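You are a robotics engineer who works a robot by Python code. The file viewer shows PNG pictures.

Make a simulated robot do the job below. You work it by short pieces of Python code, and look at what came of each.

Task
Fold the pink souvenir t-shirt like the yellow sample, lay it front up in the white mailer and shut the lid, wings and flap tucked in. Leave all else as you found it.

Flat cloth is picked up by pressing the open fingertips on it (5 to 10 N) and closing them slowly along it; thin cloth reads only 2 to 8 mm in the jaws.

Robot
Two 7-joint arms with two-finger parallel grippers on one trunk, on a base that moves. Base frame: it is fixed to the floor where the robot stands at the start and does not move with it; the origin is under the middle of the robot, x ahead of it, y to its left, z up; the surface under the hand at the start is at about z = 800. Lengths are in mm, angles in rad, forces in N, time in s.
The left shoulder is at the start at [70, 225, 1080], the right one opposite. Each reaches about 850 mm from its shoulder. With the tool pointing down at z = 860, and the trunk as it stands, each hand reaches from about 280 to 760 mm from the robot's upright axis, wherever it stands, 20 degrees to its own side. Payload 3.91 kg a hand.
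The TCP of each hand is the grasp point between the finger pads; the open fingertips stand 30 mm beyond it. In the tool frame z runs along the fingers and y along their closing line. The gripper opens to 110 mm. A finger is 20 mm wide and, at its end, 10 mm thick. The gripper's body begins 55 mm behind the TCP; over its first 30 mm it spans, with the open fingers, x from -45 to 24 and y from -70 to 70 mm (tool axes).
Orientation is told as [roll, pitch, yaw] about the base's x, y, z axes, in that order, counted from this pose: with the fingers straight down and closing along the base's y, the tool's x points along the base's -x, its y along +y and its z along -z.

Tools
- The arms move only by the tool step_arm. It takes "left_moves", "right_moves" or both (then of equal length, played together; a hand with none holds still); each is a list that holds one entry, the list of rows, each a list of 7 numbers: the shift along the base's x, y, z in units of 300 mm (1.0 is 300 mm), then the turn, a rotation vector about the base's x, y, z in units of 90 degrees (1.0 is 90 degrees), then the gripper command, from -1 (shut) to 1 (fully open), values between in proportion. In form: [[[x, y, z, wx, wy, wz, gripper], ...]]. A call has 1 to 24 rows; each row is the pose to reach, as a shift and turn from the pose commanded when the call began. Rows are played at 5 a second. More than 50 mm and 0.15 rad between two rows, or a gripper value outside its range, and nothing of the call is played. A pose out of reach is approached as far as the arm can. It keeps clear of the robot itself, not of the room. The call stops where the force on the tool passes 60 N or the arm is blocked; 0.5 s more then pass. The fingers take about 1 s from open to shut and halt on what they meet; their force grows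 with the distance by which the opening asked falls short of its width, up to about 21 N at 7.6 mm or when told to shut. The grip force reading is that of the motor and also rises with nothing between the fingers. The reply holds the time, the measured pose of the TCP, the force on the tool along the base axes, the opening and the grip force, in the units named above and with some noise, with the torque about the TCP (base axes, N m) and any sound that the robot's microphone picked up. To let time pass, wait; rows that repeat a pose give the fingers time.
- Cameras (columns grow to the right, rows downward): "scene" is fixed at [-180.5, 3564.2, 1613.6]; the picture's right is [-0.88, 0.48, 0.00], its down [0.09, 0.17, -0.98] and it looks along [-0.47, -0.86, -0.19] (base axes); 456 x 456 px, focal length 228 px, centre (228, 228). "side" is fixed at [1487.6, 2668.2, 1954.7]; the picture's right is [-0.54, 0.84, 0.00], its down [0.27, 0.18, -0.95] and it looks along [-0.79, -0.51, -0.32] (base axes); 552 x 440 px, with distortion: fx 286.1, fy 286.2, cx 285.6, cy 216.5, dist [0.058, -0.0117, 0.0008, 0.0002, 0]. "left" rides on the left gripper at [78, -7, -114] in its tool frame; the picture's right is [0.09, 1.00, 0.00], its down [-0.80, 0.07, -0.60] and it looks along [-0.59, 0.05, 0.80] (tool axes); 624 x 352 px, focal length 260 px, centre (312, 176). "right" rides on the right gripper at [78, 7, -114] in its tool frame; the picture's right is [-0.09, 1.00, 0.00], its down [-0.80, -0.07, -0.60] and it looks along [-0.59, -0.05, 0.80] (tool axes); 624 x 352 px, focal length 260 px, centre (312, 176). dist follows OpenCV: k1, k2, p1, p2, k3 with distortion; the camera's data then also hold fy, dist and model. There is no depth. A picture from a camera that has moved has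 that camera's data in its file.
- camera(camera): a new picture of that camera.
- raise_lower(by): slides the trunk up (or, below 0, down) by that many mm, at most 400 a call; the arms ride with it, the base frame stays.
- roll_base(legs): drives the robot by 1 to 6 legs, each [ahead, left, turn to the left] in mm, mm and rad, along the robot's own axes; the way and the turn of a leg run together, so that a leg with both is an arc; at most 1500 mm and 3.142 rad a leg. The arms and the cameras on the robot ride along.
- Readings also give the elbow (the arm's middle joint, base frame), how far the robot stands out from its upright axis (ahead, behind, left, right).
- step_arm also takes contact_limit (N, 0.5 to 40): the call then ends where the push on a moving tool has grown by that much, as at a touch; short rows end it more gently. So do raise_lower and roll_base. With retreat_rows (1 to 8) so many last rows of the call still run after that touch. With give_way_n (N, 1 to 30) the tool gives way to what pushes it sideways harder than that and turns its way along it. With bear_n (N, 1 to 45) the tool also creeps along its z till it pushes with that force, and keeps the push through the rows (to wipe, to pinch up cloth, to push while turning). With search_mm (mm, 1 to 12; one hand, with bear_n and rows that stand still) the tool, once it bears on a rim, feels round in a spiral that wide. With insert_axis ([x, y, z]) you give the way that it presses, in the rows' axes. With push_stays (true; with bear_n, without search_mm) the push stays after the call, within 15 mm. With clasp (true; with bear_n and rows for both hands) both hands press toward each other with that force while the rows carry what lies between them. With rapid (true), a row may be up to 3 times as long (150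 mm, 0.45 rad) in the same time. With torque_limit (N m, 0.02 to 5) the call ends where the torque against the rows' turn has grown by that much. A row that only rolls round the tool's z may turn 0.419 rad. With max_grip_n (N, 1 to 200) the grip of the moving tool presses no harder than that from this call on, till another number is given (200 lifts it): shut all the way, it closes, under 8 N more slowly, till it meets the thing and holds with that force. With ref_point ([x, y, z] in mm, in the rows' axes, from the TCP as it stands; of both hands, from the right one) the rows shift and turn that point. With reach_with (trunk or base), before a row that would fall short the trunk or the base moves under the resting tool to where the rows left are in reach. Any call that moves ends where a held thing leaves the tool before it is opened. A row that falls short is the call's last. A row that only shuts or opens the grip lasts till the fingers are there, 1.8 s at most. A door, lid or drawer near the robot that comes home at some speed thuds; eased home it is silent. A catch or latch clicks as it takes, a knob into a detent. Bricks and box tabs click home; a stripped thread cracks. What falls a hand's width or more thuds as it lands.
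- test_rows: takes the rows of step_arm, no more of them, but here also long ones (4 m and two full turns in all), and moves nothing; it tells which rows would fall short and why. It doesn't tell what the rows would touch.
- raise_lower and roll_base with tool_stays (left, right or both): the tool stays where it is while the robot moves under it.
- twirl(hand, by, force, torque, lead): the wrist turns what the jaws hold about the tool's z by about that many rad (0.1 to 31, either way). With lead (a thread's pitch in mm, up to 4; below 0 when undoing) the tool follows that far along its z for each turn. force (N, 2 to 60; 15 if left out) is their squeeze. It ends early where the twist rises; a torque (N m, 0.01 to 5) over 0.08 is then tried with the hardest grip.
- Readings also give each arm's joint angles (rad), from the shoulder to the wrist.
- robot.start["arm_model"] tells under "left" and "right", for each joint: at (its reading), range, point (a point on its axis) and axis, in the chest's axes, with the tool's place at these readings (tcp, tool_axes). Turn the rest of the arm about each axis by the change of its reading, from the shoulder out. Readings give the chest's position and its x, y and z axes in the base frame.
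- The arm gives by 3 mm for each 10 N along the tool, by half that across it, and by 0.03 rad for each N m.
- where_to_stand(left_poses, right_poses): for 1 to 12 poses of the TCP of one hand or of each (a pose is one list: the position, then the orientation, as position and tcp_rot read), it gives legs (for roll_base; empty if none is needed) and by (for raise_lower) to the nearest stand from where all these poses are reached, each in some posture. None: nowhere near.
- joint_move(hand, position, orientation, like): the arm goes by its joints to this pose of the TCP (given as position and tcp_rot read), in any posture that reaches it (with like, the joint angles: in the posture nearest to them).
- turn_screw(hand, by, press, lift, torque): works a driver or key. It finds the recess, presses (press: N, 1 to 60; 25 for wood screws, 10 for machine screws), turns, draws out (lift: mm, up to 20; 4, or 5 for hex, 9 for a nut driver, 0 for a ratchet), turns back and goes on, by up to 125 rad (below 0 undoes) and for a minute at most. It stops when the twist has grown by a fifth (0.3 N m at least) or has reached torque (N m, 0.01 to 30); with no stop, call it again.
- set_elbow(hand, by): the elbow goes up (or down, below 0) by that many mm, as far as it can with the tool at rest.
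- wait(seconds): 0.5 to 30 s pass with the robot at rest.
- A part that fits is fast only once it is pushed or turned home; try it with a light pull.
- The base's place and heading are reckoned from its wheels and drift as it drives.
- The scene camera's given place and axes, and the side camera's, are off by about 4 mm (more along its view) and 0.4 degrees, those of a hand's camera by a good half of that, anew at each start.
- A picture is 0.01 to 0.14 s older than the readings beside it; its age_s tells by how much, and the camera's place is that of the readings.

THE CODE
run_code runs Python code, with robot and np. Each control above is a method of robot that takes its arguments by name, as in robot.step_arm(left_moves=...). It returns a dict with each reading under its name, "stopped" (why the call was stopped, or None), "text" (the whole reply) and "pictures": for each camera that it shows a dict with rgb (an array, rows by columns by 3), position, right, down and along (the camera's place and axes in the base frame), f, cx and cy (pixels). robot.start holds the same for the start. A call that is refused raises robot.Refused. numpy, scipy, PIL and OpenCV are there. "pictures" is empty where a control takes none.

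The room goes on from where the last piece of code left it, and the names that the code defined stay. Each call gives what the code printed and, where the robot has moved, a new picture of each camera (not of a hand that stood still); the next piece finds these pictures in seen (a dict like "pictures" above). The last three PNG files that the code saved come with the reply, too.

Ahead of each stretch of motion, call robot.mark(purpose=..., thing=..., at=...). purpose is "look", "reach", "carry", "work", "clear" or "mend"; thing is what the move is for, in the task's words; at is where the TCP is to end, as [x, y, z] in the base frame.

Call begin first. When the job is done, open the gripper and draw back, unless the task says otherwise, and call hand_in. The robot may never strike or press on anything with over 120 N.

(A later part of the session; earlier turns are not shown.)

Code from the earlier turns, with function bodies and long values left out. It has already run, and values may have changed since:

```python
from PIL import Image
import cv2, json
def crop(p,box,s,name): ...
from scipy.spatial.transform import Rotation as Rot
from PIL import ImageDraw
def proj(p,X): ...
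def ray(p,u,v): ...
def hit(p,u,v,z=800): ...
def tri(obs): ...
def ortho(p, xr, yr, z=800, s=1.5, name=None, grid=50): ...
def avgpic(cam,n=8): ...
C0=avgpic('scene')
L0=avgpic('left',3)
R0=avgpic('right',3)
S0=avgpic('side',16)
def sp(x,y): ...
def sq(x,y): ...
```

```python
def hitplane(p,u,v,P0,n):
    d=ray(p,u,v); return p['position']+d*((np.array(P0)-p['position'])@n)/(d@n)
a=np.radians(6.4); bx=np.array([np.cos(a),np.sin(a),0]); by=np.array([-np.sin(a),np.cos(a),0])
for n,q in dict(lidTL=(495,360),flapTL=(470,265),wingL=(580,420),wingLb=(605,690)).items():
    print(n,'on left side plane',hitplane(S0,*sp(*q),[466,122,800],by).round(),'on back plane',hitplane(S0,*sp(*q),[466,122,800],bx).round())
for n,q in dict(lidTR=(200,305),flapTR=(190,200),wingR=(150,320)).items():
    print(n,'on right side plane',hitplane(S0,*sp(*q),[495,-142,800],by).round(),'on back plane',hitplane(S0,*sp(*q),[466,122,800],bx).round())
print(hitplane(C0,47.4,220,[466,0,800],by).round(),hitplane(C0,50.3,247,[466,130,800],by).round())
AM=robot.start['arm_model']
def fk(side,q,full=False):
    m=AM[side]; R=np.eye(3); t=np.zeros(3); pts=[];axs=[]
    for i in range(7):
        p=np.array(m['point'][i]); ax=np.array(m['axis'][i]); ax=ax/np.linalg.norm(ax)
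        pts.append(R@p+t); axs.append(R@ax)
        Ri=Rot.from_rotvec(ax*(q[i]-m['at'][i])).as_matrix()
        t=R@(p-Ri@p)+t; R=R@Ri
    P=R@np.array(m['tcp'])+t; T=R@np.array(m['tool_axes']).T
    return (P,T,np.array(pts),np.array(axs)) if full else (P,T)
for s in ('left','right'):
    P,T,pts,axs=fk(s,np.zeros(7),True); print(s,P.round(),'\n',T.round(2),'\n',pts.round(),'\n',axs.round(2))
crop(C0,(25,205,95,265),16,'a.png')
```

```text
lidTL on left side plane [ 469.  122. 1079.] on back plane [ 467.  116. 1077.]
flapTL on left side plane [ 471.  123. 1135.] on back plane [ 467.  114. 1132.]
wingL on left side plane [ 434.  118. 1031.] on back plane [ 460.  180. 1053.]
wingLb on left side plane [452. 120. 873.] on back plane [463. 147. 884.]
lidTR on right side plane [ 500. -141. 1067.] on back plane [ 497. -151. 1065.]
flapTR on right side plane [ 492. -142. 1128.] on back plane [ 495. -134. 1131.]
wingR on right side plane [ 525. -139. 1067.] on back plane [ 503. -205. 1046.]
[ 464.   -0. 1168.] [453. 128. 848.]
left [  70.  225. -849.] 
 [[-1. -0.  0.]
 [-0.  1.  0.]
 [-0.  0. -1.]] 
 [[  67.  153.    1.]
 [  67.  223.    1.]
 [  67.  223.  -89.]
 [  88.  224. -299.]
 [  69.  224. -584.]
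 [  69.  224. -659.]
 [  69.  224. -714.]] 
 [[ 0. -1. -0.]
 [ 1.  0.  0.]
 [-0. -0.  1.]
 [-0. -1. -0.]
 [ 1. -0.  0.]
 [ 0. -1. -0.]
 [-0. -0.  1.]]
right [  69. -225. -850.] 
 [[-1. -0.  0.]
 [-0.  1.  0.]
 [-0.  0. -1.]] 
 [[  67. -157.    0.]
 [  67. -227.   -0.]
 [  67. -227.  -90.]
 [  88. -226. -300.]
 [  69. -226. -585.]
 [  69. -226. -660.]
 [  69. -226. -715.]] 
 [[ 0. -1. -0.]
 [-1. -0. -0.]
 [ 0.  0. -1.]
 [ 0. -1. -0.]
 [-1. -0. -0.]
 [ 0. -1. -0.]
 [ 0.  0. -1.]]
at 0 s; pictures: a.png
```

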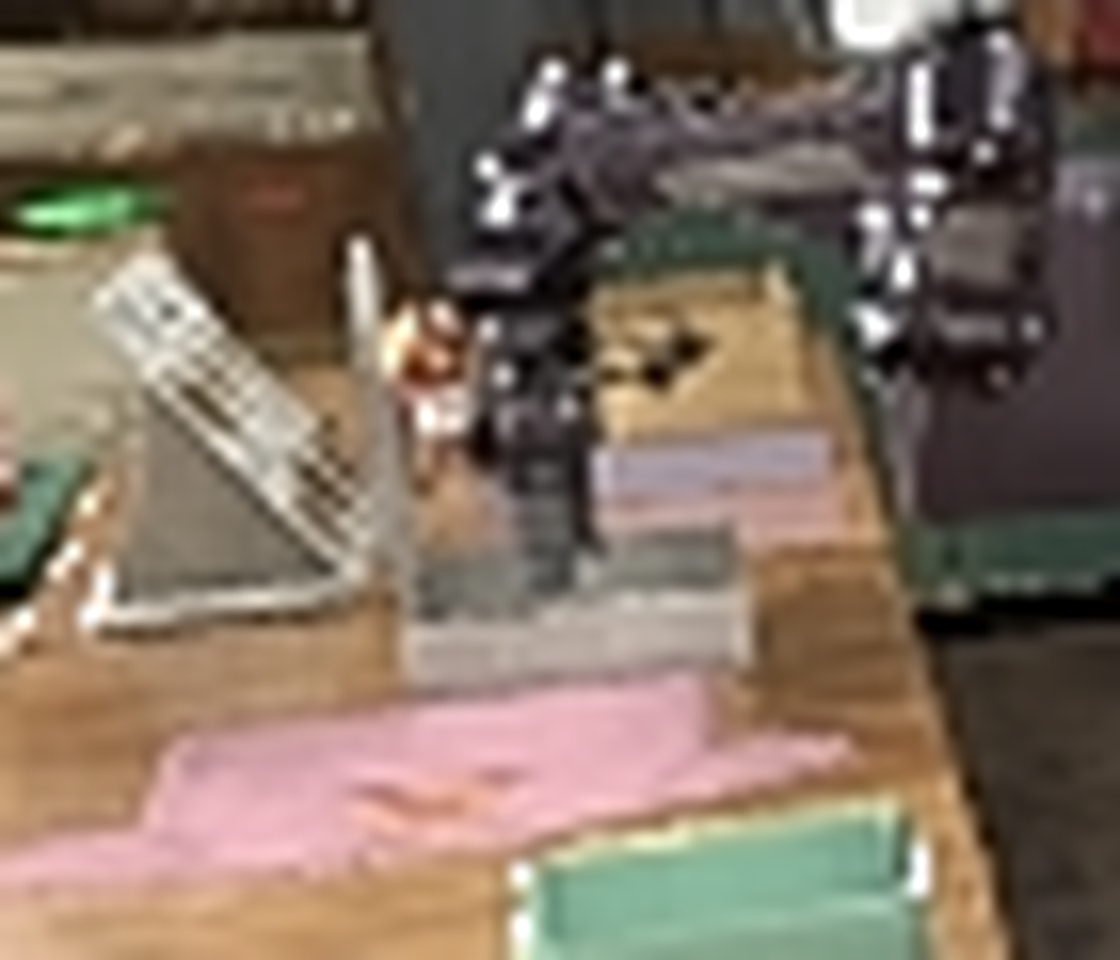

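```python
from scipy.optimize import least_squares
R_DOWN=np.diag([-1.,1,-1])
def ori(roll=0,pitch=0,yaw=0):  # degrees, base axes, counted from straight down
    return Rot.from_euler('xyz',[roll,pitch,yaw],degrees=True).as_matrix()@R_DOWN
def ik(side,P,T,q0,w=0.0):
    rg=np.array(AM[side]['range']); mid=rg.mean(1); half=(rg[:,1]-rg[:,0])/2
    def res(q):
        p,t=fk(side,q)
        return np.r_[(p-P)/2,Rot.from_matrix(t@T.T).as_rotvec()*100,0.6*((q-mid)/half)**3]
    r=least_squares(res,np.clip(q0,rg[:,0]+1e-3,rg[:,1]-1e-3),bounds=(rg[:,0],rg[:,1]),max_nfev=60)
    p,t=fk(side,r.x); e=np.linalg.norm(p-P)+100*np.linalg.norm(Rot.from_matrix(t@T.T).as_rotvec())
    return r.x,e,np.min(np.minimum(r.x-rg[:,0],rg[:,1]-r.x))
def show(side,P,T,q0=None):
    if q0 is None: q0=np.array([0.8,1.2,-0.8,1.6,-0.9,0.5,0.3])
    q,e,m=ik(side,np.array(P,float),T,q0); el=fk(side,q,True)[2][3]
    print(side,P,'err %.1f marg %.2f'%(e,m),q.round(2),'elbow',el.round()); return q
for ch in (1080,1200):
  print('chest',ch)
  for (x,y,z) in [(400,-260,830),(330,-160,1170),(660,-160,830),(300,-160,830)]:
    show('right',(x,y,z-ch),ori(0,0,90))
  for (x,y,z) in [(400,150,830),(330,250,1170),(660,250,830),(300,150,830)]:
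    show('left',(x,y,z-ch),ori(0,0,-90))
```

```text
chest 1080
right (400, -260, -250) err 0.0 marg 0.16 [ 2.14  1.01 -2.2   2.11 -1.31  0.18  1.03] elbow [ 219. -473.   83.]
right (330, -160, 90) err 39.4 marg 0.00 [ 2.97  0.57 -2.12  1.93 -1.47  1.15  1.14] elbow [ 122. -375.  256.]
right (660, -160, -250) err 0.0 marg 0.10 [ 1.8   0.01 -2.46  0.65 -1.15  0.83  0.73] elbow [ 362. -216.   54.]
right (300, -160, -250) err 0.0 marg 0.04 [ 2.13  0.79 -2.09  2.47 -1.21  0.16  1.61] elbow [ 261. -428.  111.]
left (400, 150, -250) err 0.0 marg 0.29 [ 2.09  0.67 -2.13  2.1  -1.17  0.24  1.37] elbow [285. 395. 115.]
left (330, 250, 90) err 22.7 marg 0.00 [ 0.19  2.57  0.53  1.99 -1.47  1.2   0.75] elbow [ 35. 377. 257.]
left (660, 250, -250) err 0.0 marg 0.13 [ 1.8   0.18 -2.43  0.66 -1.2   0.78  0.53] elbow [360. 263.  53.]
left (300, 150, -250) err 0.0 marg 0.05 [ 2.12  0.76 -2.08  2.46 -1.2   0.16  1.63] elbow [266. 418. 113.]
chest 1200
right (400, -260, -370) err 0.0 marg 0.26 [ 1.61  1.02 -1.99  1.96 -1.2  -0.13  0.92] elbow [ 240. -473.   -1.]
right (330, -160, -30) err 0.0 marg 0.11 [ 2.81  0.7  -2.08  2.21 -1.36  0.93  1.36] elbow [ 154. -407.  224.]
right (660, -160, -370) err 0.0 marg 0.03 [ 1.53 -0.05 -2.54  0.47 -0.96  0.8   0.8 ] elbow [ 365. -200.  -27.]
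right (300, -160, -370) err 0.0 marg 0.24 [ 1.63  0.77 -2.09  2.28 -1.17 -0.26  1.44] elbow [ 294. -424.    4.]
left (400, 150, -370) err 0.0 marg 0.33 [ 1.66  0.67 -2.06  1.95 -1.14 -0.08  1.25] elbow [314. 394.  15.]
left (330, 250, -30) err 0.0 marg 0.13 [ 0.08  2.44  0.5   2.24 -1.24  0.98  1.05] elbow [ 66. 409. 237.]
left (660, 250, -370) err 0.0 marg 0.10 [ 1.52  0.12 -2.46  0.46 -1.01  0.75  0.59] elbow [365. 245. -28.]
left (300, 150, -370) err 0.0 marg 0.24 [ 1.63  0.75 -2.09  2.27 -1.17 -0.26  1.46] elbow [299. 414.   6.]
at 0 s; pictures: none, as the robot has not moved
```

```python
LAST={}
def upd(r):
    LAST.update({k:v for k,v in r.items() if k!='pictures'}); return r
def brief(r):
    print('t',r['clock'],'stopped',r['stopped'])
    for s in ('left','right'):
        if s+'_position' in r:
            print(s,np.round(r[s+'_position'],1),np.round(np.degrees(r[s+'_tcp_rot']),1),'F',r[s+'_contact_force'],'w',r[s+'_width'],'g',r[s+'_gripper_force'],'q',np.round(r[s+'_joint angles'],2),'el',np.round(r[s+'_elbow']))
    print('base',r.get('robot x, y, heading'),'chest',r.get('chest position'))
robot.mark(purpose='reach',thing='pink souvenir t-shirt',at=[313,526,981])
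r=upd(robot.raise_lower(by=70)); 
r=upd(robot.roll_base(legs=[[-28,437,0.10]])); print(r['text'])
```

```text
clock: 4.5
left_position: [216.0, 855.2, 1057.2]
left_tcp_rot: [-0.001, 0.001, 0.099]
left_contact_force: [0.8, 0.1, 0.1]
left_moment: [0.01, -0.01, 0.0]
left_width: 110.2
left_gripper_force: 0.1
left_joint angles: [0.398, 2.318, -0.18, 2.234, -1.328, 0.712, 2.101]
left_elbow: [-84.9, 872.9, 1345.8]
right_position: [316.5, 511.5, 981.2]
right_tcp_rot: [0.001, 0.002, 0.1]
right_contact_force: [0.9, -0.5, 0.0]
right_moment: [0.02, 0.04, -0.02]
right_width: 110.0
right_gripper_force: 0.1
right_joint angles: [1.997, 0.113, -1.663, 1.81, -1.424, 0.4, -3.005]
right_elbow: [318.8, 223.3, 1272.2]
trunk travel left (down, up): [-645.0, 295.0]
robot x, y, heading: [-47.6, 426.2, 0.1]
stands out: [417.0, 265.0, 527.0, 296.0]
chest position: [-45.0, 426.2, 1150.2]
chest axes: [[0.995, 0.1, -0.0028], [-0.1, 0.995, -0.0006], [0.0027, 0.0009, 1.0]]
at 5 s; pictures: scene, right, left, side
```

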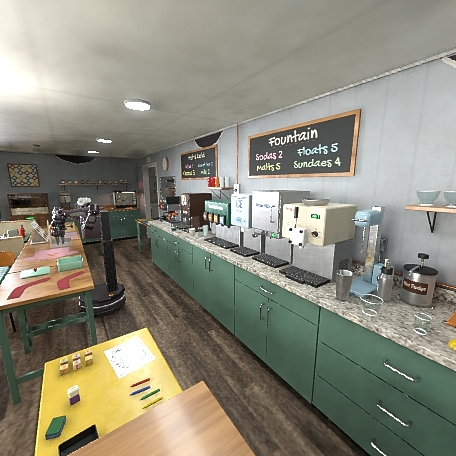

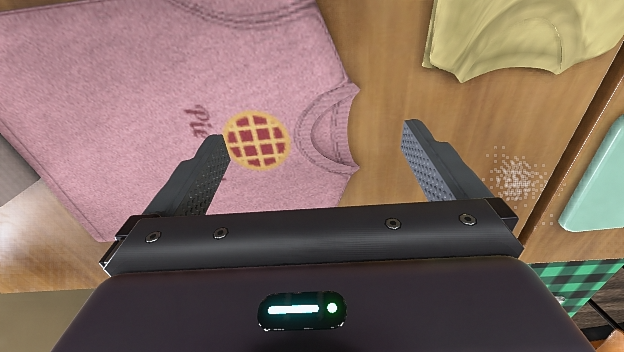

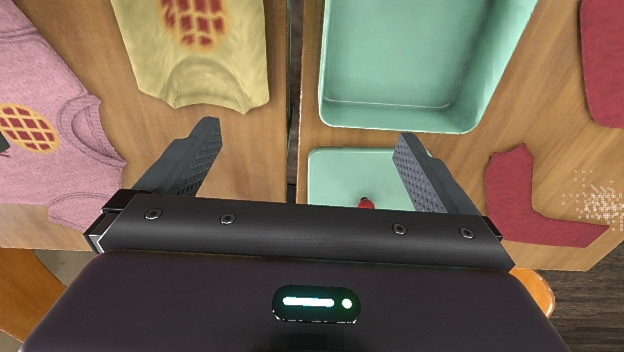

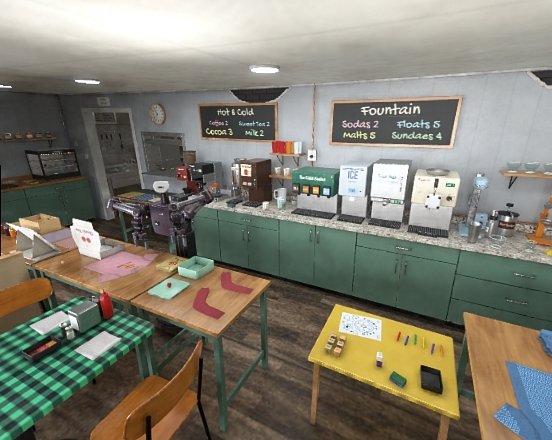

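```python
L1=avgpic('left',3); R1=avgpic('right',3); S1=avgpic('side',8)
ortho(L1,(100,750),(300,950),z=815,s=1.8,name='a.png')
ortho(R1,(150,750),(80,900),z=802,s=1.8,name='b.png')
ortho(L1,(100,750),(300,950),z=802,s=1.8,name='c.png')
```

```text
at 5 s; pictures: a.png, b.png, c.png
```

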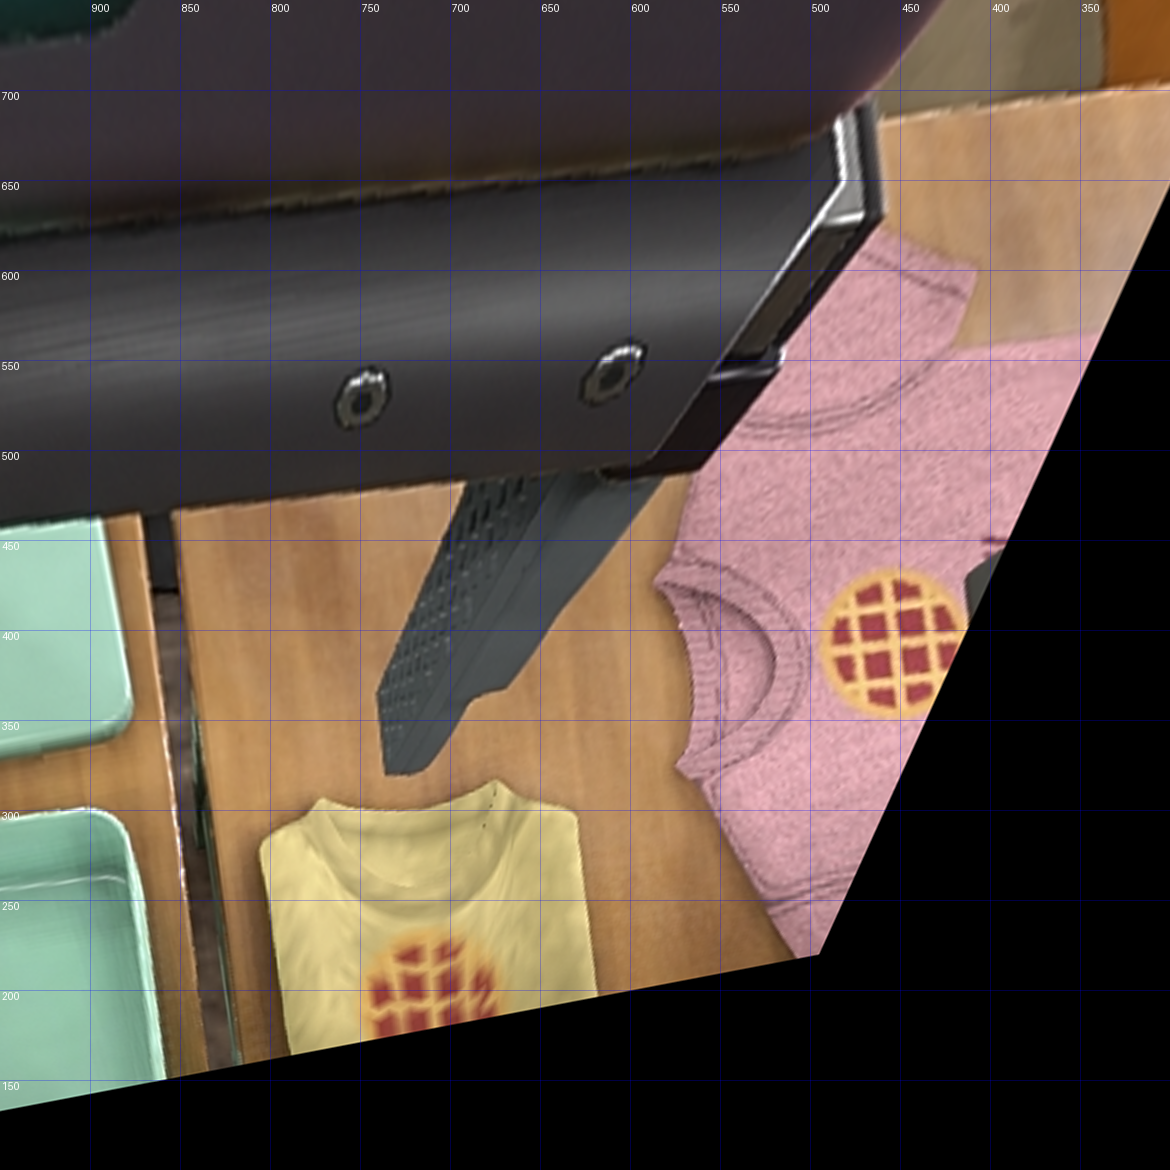

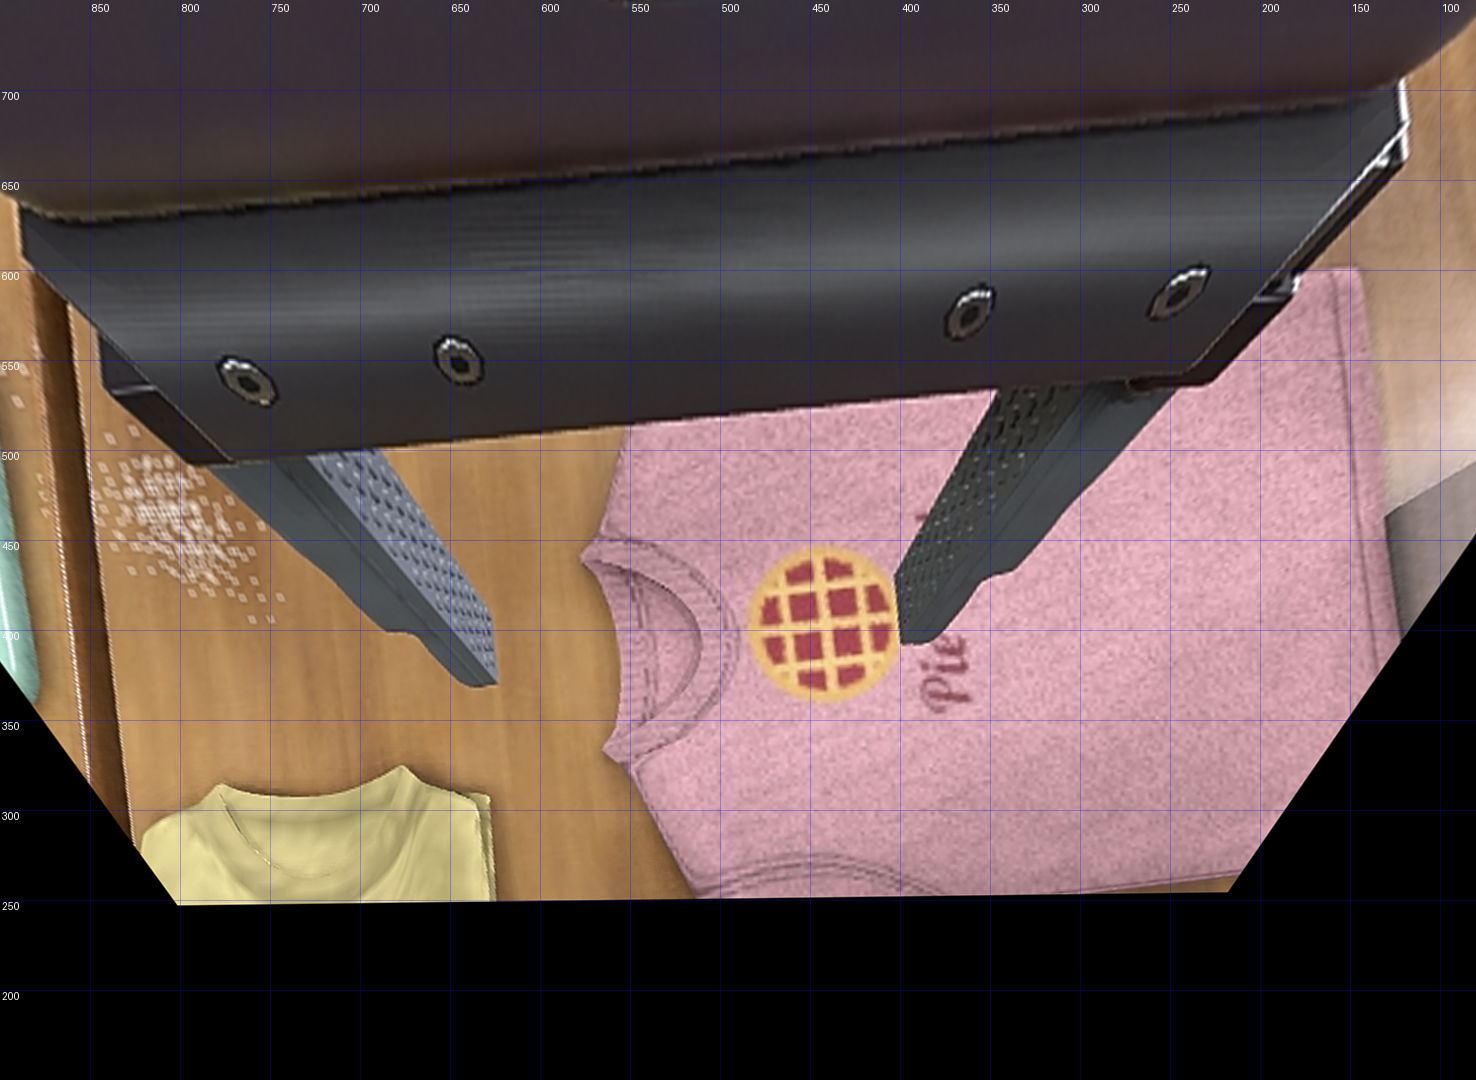

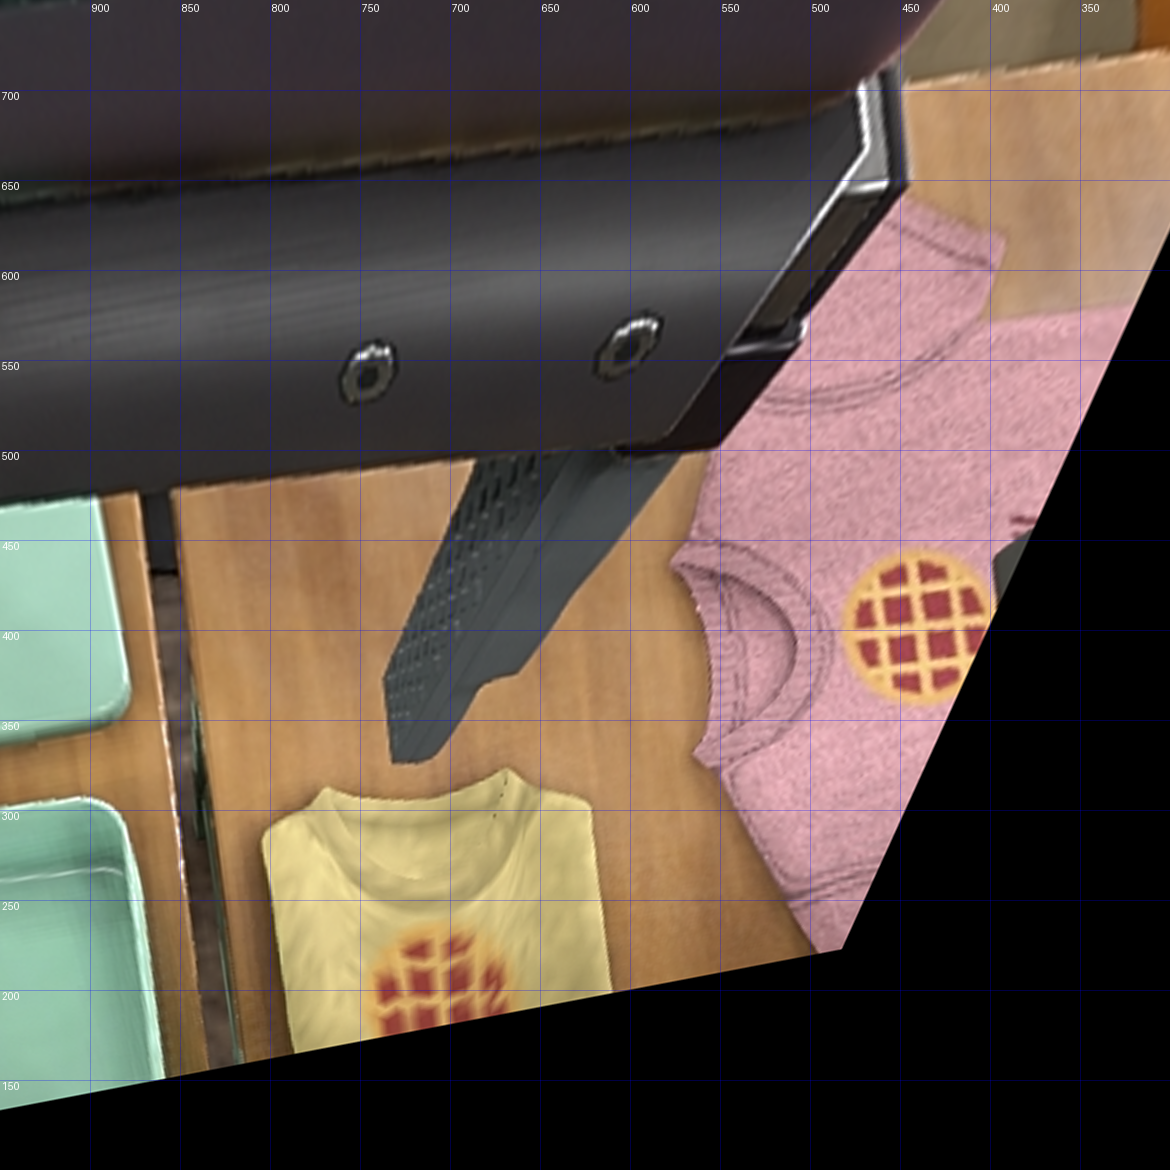

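```python
from scipy.interpolate import PchipInterpolator
from scipy.spatial.transform import Slerp
GR={'left':1.0,'right':1.0}
def pose(s):
    return np.array(LAST[s+'_position'],float), Rot.from_euler('xyz',LAST[s+'_tcp_rot']).as_matrix()@R_DOWN
def g_of(w): return float(np.clip(w/55-1,-1,1))
def build(paths,step=42,rstep=0.13,ease=True,n=None,smooth=True):
    """paths: {side:[(P,R,g),...]} same number of waypoints; returns rows per side"""
    K=len(next(iter(paths.values()))); W={}
    for s,w in paths.items():
        p0,R0_=pose(s); Ps=[p0];Rs=[R0_];Gs=[GR[s]]
        for P,R,g in w:
            Ps.append(Ps[-1] if P is None else np.array(P,float)); Rs.append(Rs[-1] if R is None else R); Gs.append(Gs[-1] if g is None else g)
        W[s]=(np.array(Ps),Rot.from_matrix(np.array(Rs)),np.array(Gs))
    seg=np.full(K,1e-3)
    for Ps,Rs,Gs in W.values():
        seg=np.maximum(seg,np.linalg.norm(np.diff(Ps,axis=0),axis=1)/step)
        seg=np.maximum(seg,(Rs[1:]*Rs[:-1].inv()).magnitude()/rstep)
        seg=np.maximum(seg,np.abs(np.diff(Gs))/0.4)
    T=np.r_[0,np.cumsum(seg)]
    tt=np.linspace(0,T[-1],600); dense={}
    cost=np.full(599,1e-6)
    for s,(Ps,Rs,Gs) in W.items():
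        Pd=PchipInterpolator(T,Ps)(tt) if smooth and K>1 else np.stack([np.interp(tt,T,Ps[:,i]) for i in range(3)],1)
        Rd=Slerp(T,Rs)(np.clip(tt,0,T[-1])); Gd=np.interp(tt,T,Gs); dense[s]=(Pd,Rd,Gd)
        cost=np.maximum(cost,np.linalg.norm(np.diff(Pd,axis=0),axis=1)/step)
        cost=np.maximum(cost,(Rd[1:]*Rd[:-1].inv()).magnitude()/rstep); cost=np.maximum(cost,np.abs(np.diff(Gd))/0.4)
    C=np.r_[0,np.cumsum(cost)]
    N=n or max(1,int(np.ceil(C[-1]+(1 if ease and C[-1]>2 else 0))))
    wts=np.ones(N)
    if ease and N>3: wts[0]=wts[-1]=0.5
    fr=np.cumsum(wts)/wts.sum(); ts=np.interp(fr*C[-1],C,tt)
    out={}
    for s,(Pd,Rd,Gd) in dense.items():
        P=np.stack([np.interp(ts,tt,Pd[:,i]) for i in range(3)],1); R=Slerp(tt,Rd)(np.clip(ts,0,tt[-1])); G=np.interp(ts,tt,Gd)
        out[s]=[(P[i],R[i].as_matrix(),G[i]) for i in range(N)]
    return out
def torows(seq,base):
    p0,R0_=base
    return [[*map(float,(P-p0)/300),*map(float,Rot.from_matrix(R@R0_.T).as_rotvec()/(np.pi/2)),float(np.clip(g,-1,1))] for P,R,g in seq]
def test(seqs):
    N=len(next(iter(seqs.values()))); idx=np.unique(np.linspace(0,N-1,min(N,24)).round().astype(int))
    r=robot.test_rows(**{s+'_moves':[torows([q[i] for i in idx],pose(s))] for s,q in seqs.items()}); print(N,'rows:',r['text'])
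def play(seqs,quiet=False,**kw):
    N=len(next(iter(seqs.values()))); base={s:pose(s) for s in seqs}
    nch=int(np.ceil(N/24)); sz=int(np.ceil(N/nch))
    for i in range(0,N,sz):
        r=upd(robot.step_arm(**{s+'_moves':[torows(q[i:i+sz],base[s])] for s,q in seqs.items()},**kw))
        for s,q in seqs.items():
            e=q[i:i+sz][-1]; base[s]=(e[0],e[1]); GR[s]=float(e[2])
        if r['stopped']: break
    if not quiet: brief(r)
    return r
def move(left=None,right=None,step=42,rstep=0.13,n=None,dry=False,smooth=True,ease=True,**kw):
    paths={s:w for s,w in (('left',left),('right',right)) if w is not None}
    seqs=build(paths,step,rstep,ease,n,smooth)
    if dry: test(seqs); return seqs
    return play(seqs,**kw)
th=np.radians(6.8); U=np.array([np.cos(th),np.sin(th),0]); V=np.array([-np.sin(th),np.cos(th),0]); Z=np.array([0,0,1.])
O=np.array([441,128,0.])
def SH(u,v,z): return O+u*U+v*V+z*Z
Rm=ori(0,0,6.8-90)
pathR=[(SH(-100,150,930),ori(0,0,-60),0.2),(SH(-87,27,885),Rm,g_of(44)),(SH(-87,27,848),Rm,g_of(44))]
pathL=[(SH(-100,520,960),ori(0,0,-60),0.2),(SH(-87,400,885),Rm,g_of(44)),(SH(-87,400,848),Rm,g_of(44))]
move(pathL,pathR,dry=True); print(pathR[-1][0],pathL[-1][0])
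```

```text
15 rows: left hand would fall short: row 13, 14, 15 (row 13: joint 1, 2 at its end (1 is at the shoulder); short by 41.0 mm and 0.105 rad; the last pose is in reach with the trunk moved by 100.0 mm; with reach_with the robot looks for a place from which the rows are in reach)
[351.41509365 144.50892348 848.        ] [307.25041347 514.885058   848.        ]
at 5 s; pictures: scene, side
```

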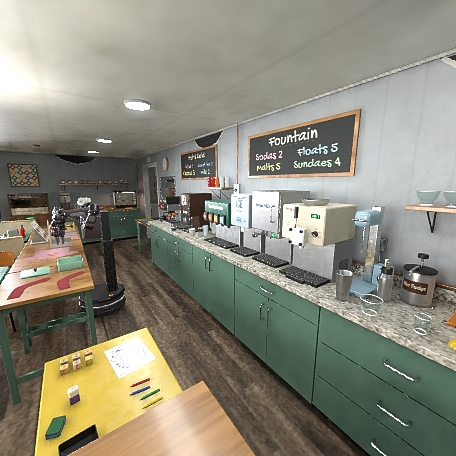

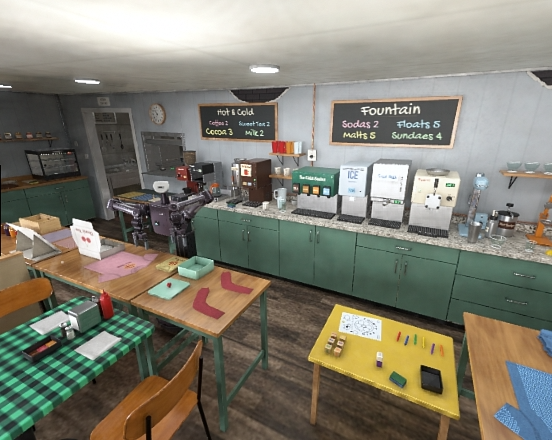

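```python
def chestT():
    return np.array(LAST['chest position'],float), np.array(LAST['chest axes'],float).T
def ikw(side,P,R,q0=None,dz=0):
    c,A=chestT(); c=c+dz*Z
    if q0 is None: q0=np.array([1.8,0.7,-2.0,1.9,-1.1,0.1,1.2])
    q,e,m=ik(side,A.T@(np.array(P,float)-c),A.T@R,np.array(q0,float))
    pts=fk(side,q,True)[2]@A.T+c
    return q,e,m,pts
def eul(R): return Rot.from_matrix(R@R_DOWN).as_euler('xyz')
PL=SH(-87,400,905)
q,e,m,pts=ikw('left',PL,Rm); print(q.round(2),e,m,pts[3].round())
robot.mark(purpose='reach',thing='pink souvenir t-shirt',at=SH(-87,27,848).round().tolist())
r=move(right=pathR)
robot.mark(purpose='reach',thing='pink souvenir t-shirt',at=PL.round().tolist())
r=upd(robot.joint_move(hand='left',position=PL.tolist(),orientation=eul(Rm).tolist(),like=q.tolist())); brief(r)
```

```text
[ 2.1   0.37 -2.04  2.13 -1.09  0.28  1.73] 0.0034614243351471915 0.37341297731341294 [ 241.  771. 1287.]
t 8.7 stopped None
left [ 215.6  856.2 1056. ] [-0.2  0.1  5.8] F [-1.0, 0.1, 0.9] w 110.2 g 0.1 q [ 0.4   2.32 -0.18  2.23 -1.33  0.71  2.1 ] el [ -85.  873. 1346.]
right [348.4 145.3 848.9] [ -0.1  -0.2 -83.3] F [-0.9, 0.0, 0.7] w 44.1 g 0.1 q [ 2.1   1.27 -2.31  2.16 -1.3   0.   -2.33] el [ 166.  -66. 1188.]
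base [-47.6, 426.4, 0.1] chest [-45.3, 425.7, 1149.9]
t 13.7 stopped None
left [307.  514.4 903.9] [ -0.2  -0.1 -83.1] F [-0.6, 0.1, 0.3] w 110.2 g 0.1 q [ 2.08  0.38 -2.01  2.13 -1.12  0.28  1.73] el [ 239.  777. 1282.]
right [349.7 144.9 849.1] [ -0.1  -0.1 -83.3] F [-0.3, 0.3, 0.1] w 44.1 g 0.1 q [ 2.11  1.27 -2.31  2.16 -1.3   0.   -2.33] el [ 166.  -62. 1192.]
base [-47.6, 426.4, 0.1] chest [-44.9, 423.4, 1149.8]
at 14 s; pictures: scene, right, left, side
```

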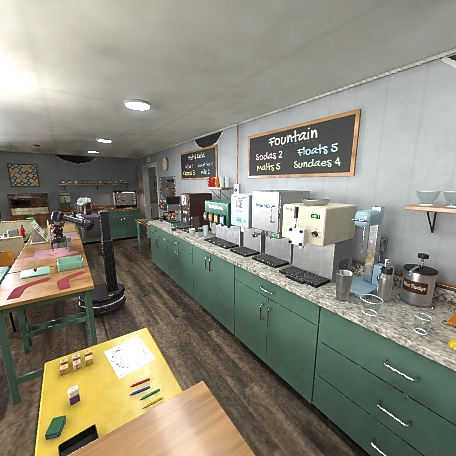

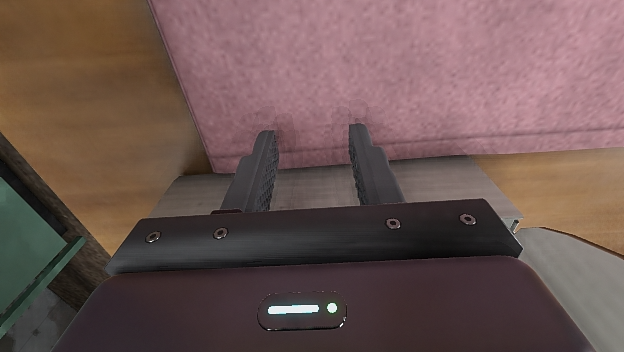

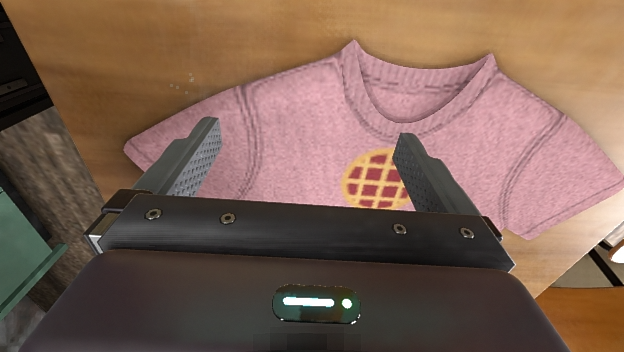

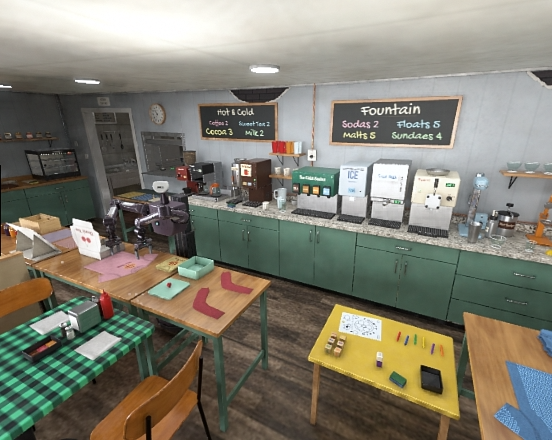

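```python
def orthoS(p,ur,vr,z=803,s=2,name=None,grid=50,marks=()):
    us=np.arange(ur[1],ur[0],-1/s); vs=np.arange(vr[1],vr[0],-1/s)
    Vv,Uu=np.meshgrid(vs,us)
    X=O+Uu[...,None]*U+Vv[...,None]*V+z*Z
    uv,zz=proj(p,X); uv[zz<=0]=-100
    im=cv2.remap(np.ascontiguousarray(p['rgb']),(uv[...,0]-0.5).astype('f4'),(uv[...,1]-0.5).astype('f4'),cv2.INTER_CUBIC)
    I=Image.fromarray(im); D=ImageDraw.Draw(I,'RGBA')
    for x in range(int(np.ceil(ur[0]/grid))*grid,int(ur[1]),grid):
        r=(ur[1]-x)*s; D.line([(0,r),(I.width,r)],fill=(0,0,255,70)); D.text((2,r),str(x),fill=(255,255,255,255))
    for y in range(int(np.ceil(vr[0]/grid))*grid,int(vr[1]),grid):
        c=(vr[1]-y)*s; D.line([(c,0),(c,I.height)],fill=(0,0,255,70)); D.text((c+2,2),str(y),fill=(255,255,255,255))
    for (u,v) in marks:
        c=(vr[1]-v)*s; r=(ur[1]-u)*s; D.ellipse([c-4,r-4,c+4,r+4],outline=(0,255,0,255),width=2)
    if name: I.save(name)
    return I
def uv(P): d=np.array(P,float)-O; return np.array([d@U,d@V,d[2]]).round(1)
L2=seen['left'];R2=seen['right']
orthoS(L2,(-320,320),(150,520),s=1.8,name='a.png',marks=[(-87,400)])
orthoS(R2,(-260,220),(-80,160),s=2.4,name='b.png',marks=[(-87,27)])
print(uv(LAST['left_position']),uv(LAST['right_position']))
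crop(avgpic('side',6),(60,180,200,290),9,'c.png')
```

```text
[-87.3 399.5 903.9] [-88.7  27.6 849.1]
at 14 s; pictures: a.png, b.png, c.png
```

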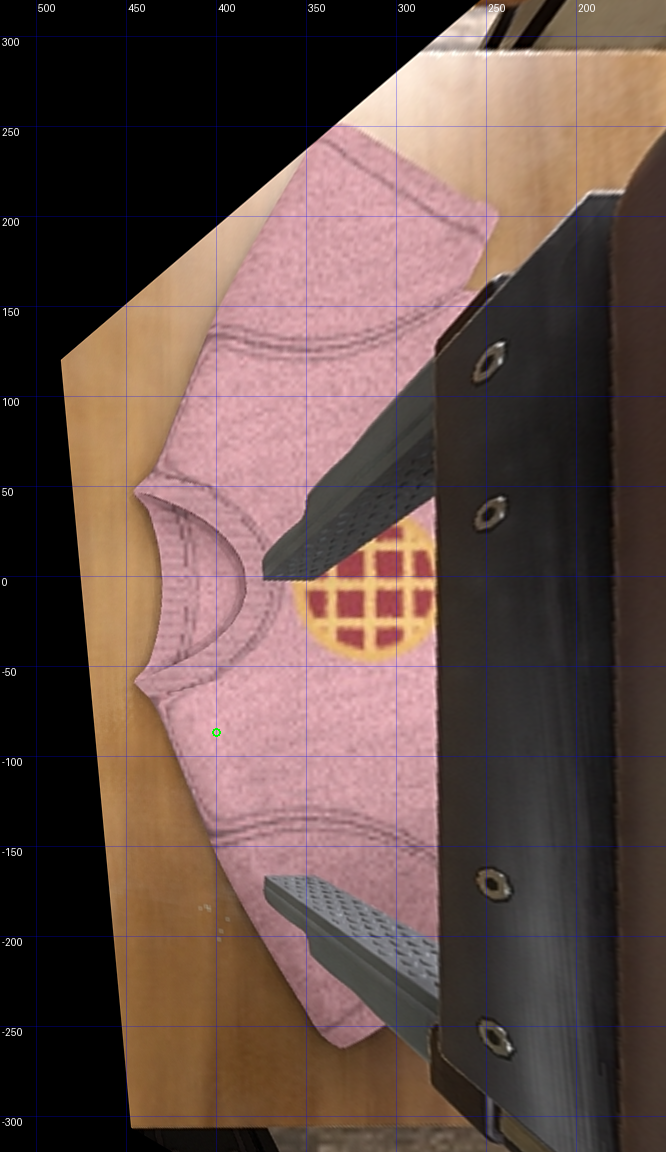

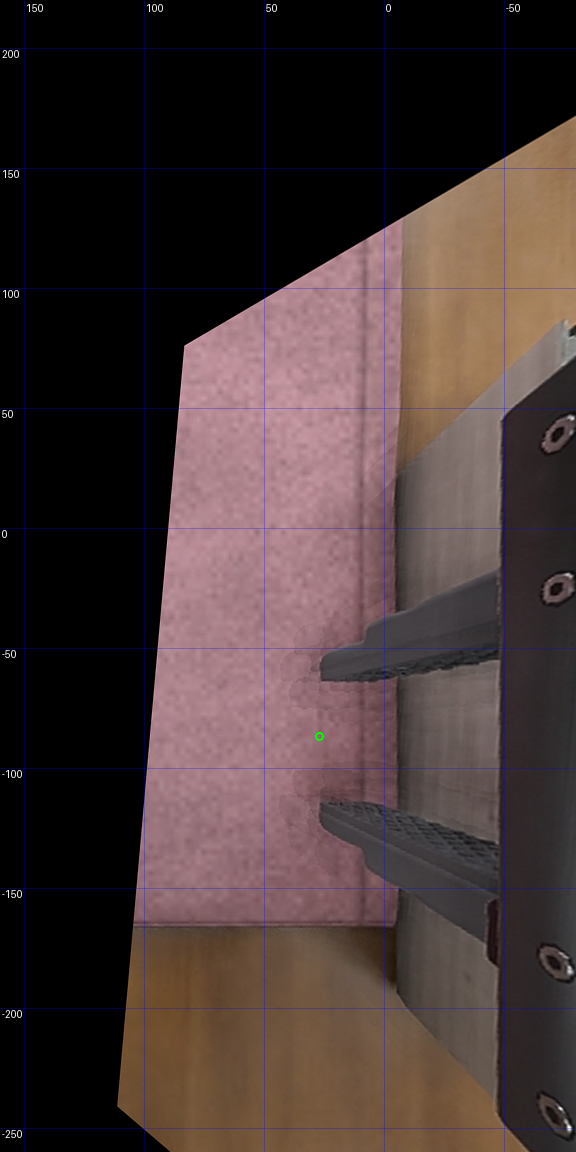

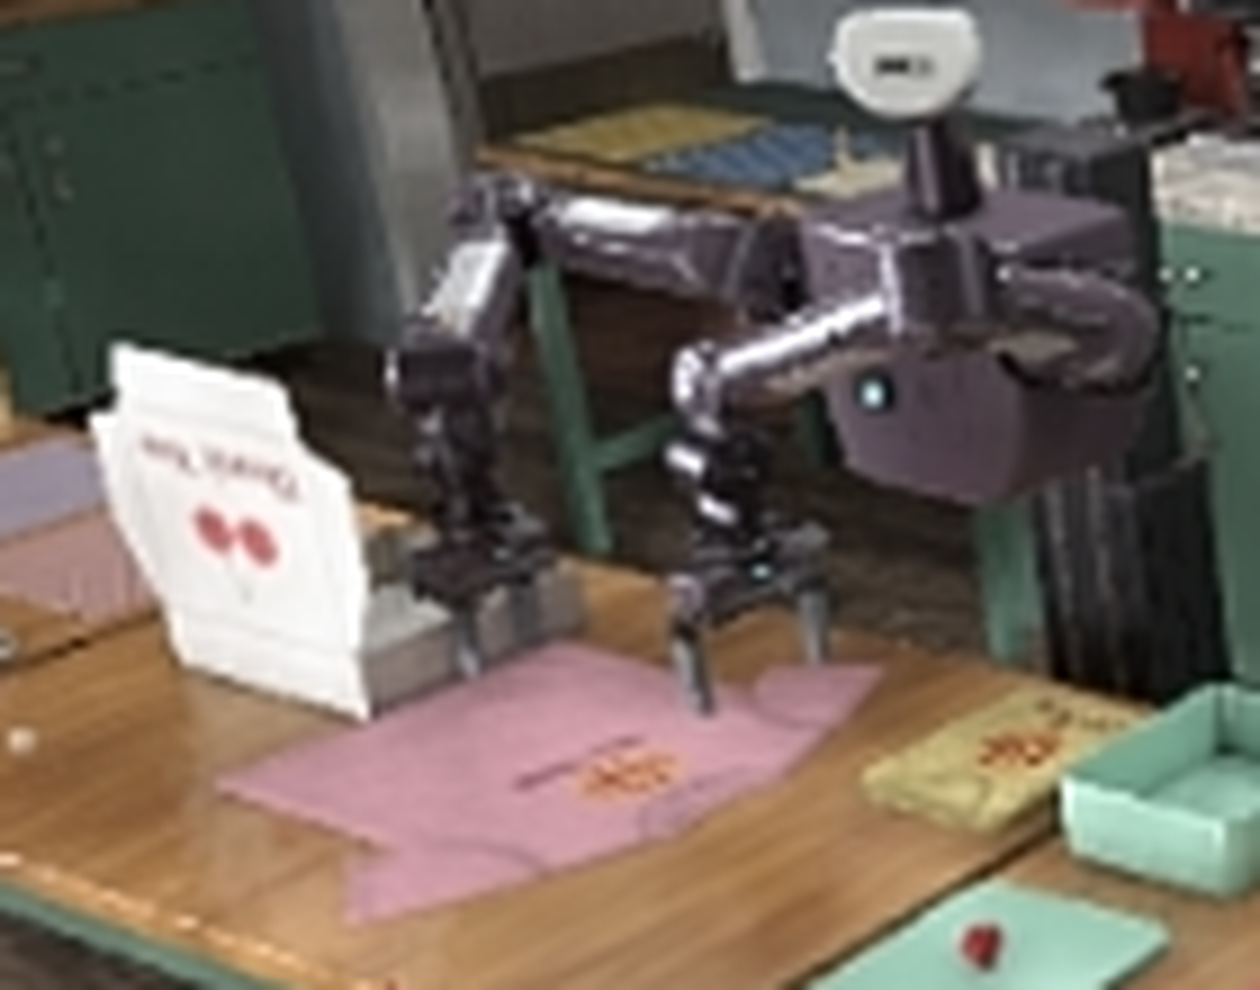

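```python
robot.mark(purpose='reach',thing='pink souvenir t-shirt',at=SH(-90,400,831).round().tolist())
r=move([(SH(-90,400,841),Rm,g_of(44))],[(SH(-90,22,841),Rm,g_of(44))],step=25)
def pinch(sides,w0,force=7,nclose=8,npress=3):
    gs=[g_of(w0)]*npress+list(np.linspace(g_of(w0),-1,nclose+1)[1:])+[-1]
    r=upd(robot.step_arm(**{s+'_moves':[[[0,0,0,0,0,0,float(g)] for g in gs]] for s in sides},bear_n=force))
    for s in sides: GR[s]=-1.0
    return r
r=upd(robot.step_arm(left_moves=[[[0,0,0,0,0,0,g_of(44)]]*4],right_moves=[[[0,0,0,0,0,0,g_of(44)]]*4],bear_n=7)); print(r['text'])
```

```text
t 15.0 stopped None
left [304.5 513.7 840.9] [  0.1   0.2 -83.1] F [0.2, 1.5, 0.3] w 44.1 g 0.1 q [ 1.95  0.32 -2.11  2.09 -1.04  0.11  1.72] el [ 262.  760. 1250.]
right [349.2 137.8 840.7] [ -0.1  -0.1 -83.3] F [0.5, 0.2, -0.3] w 44.1 g 0.0 q [ 2.09  1.29 -2.32  2.15 -1.29 -0.02 -2.35] el [ 161.  -66. 1187.]
base [-47.6, 426.4, 0.1] chest [-45.1, 423.7, 1149.2]
clock: 16.1
left_position: [304.0, 512.7, 831.3]
left_tcp_rot: [0.003, 0.004, -1.451]
left_contact_force: [-0.1, -0.1, 5.3]
left_mean force: [0.09, -0.07, 0.61]
left_moment: [0.0, 0.03, -0.02]
left_width: 44.1
left_gripper_force: 0.1
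left_joint angles: [1.93, 0.309, -2.122, 2.075, -1.035, 0.094, 1.717]
left_elbow: [263.3, 758.8, 1240.8]
right_position: [349.0, 137.6, 831.8]
right_tcp_rot: [0.0, -0.003, -1.453]
right_contact_force: [0.0, -0.3, 2.1]
right_mean force: [-0.17, -0.1, 0.98]
right_moment: [-0.04, -0.03, 0.01]
right_width: 44.1
right_gripper_force: 0.2
right_joint angles: [2.068, 1.279, -2.325, 2.136, -1.267, -0.033, -2.36]
right_elbow: [164.6, -63.0, 1186.0]
left joints allow a turn about the tool's z of: [4.887, -1.396]
right joints allow a turn about the tool's z of: [5.411, -0.524]
trunk travel left (down, up): [-645.0, 295.0]
robot x, y, heading: [-47.6, 426.4, 0.1]
stands out: [424.0, 265.0, 369.0, 585.0]
chest position: [-45.6, 423.8, 1149.4]
chest axes: [[0.995, 0.1, -0.0029], [-0.1, 0.995, 0.0011], [0.003, -0.0008, 1.0]]
at 16 s; pictures: scene, right, left, side
```

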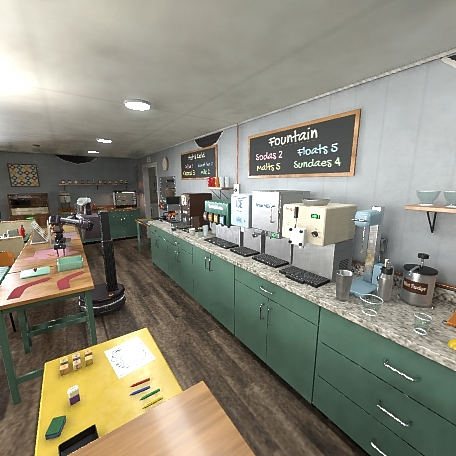

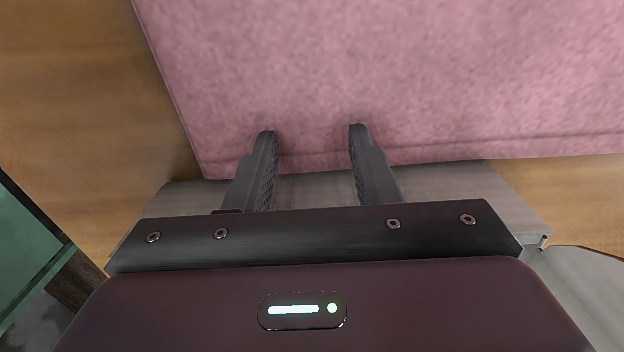

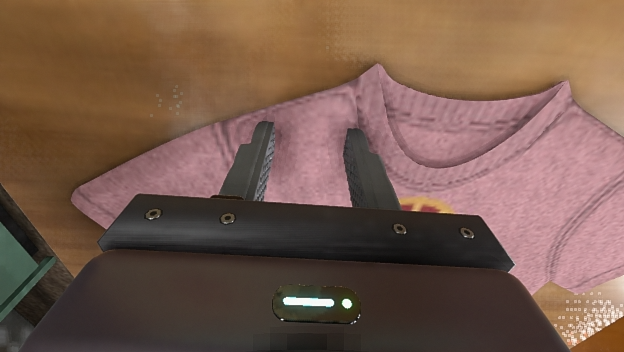

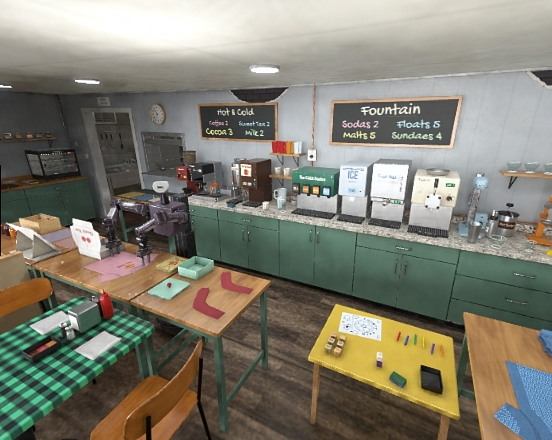

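```python
robot.mark(purpose='work',thing='pink souvenir t-shirt',at=SH(-90,400,831).round().tolist())
r=pinch(('left','right'),44,force=7,nclose=8,npress=3); brief(r)
```

```text
t 26.3 stopped None
left [303.9 512.6 831.4] [  0.4   0.2 -83.1] F [1.3, 0.1, 7.9] w 5.6 g 3.4 q [ 1.93  0.31 -2.12  2.08 -1.03  0.09  1.72] el [ 265.  760. 1241.]
right [348.7 137.6 831.5] [  0.2   0.1 -83.1] F [-0.6, -0.2, 7.5] w 6.8 g 4.6 q [ 2.06  1.29 -2.31  2.14 -1.27 -0.04 -2.37] el [ 162.  -65. 1183.]
base [-47.6, 426.4, 0.1] chest [-47.0, 423.2, 1148.4]
at 26 s; pictures: scene, right, left, side
```

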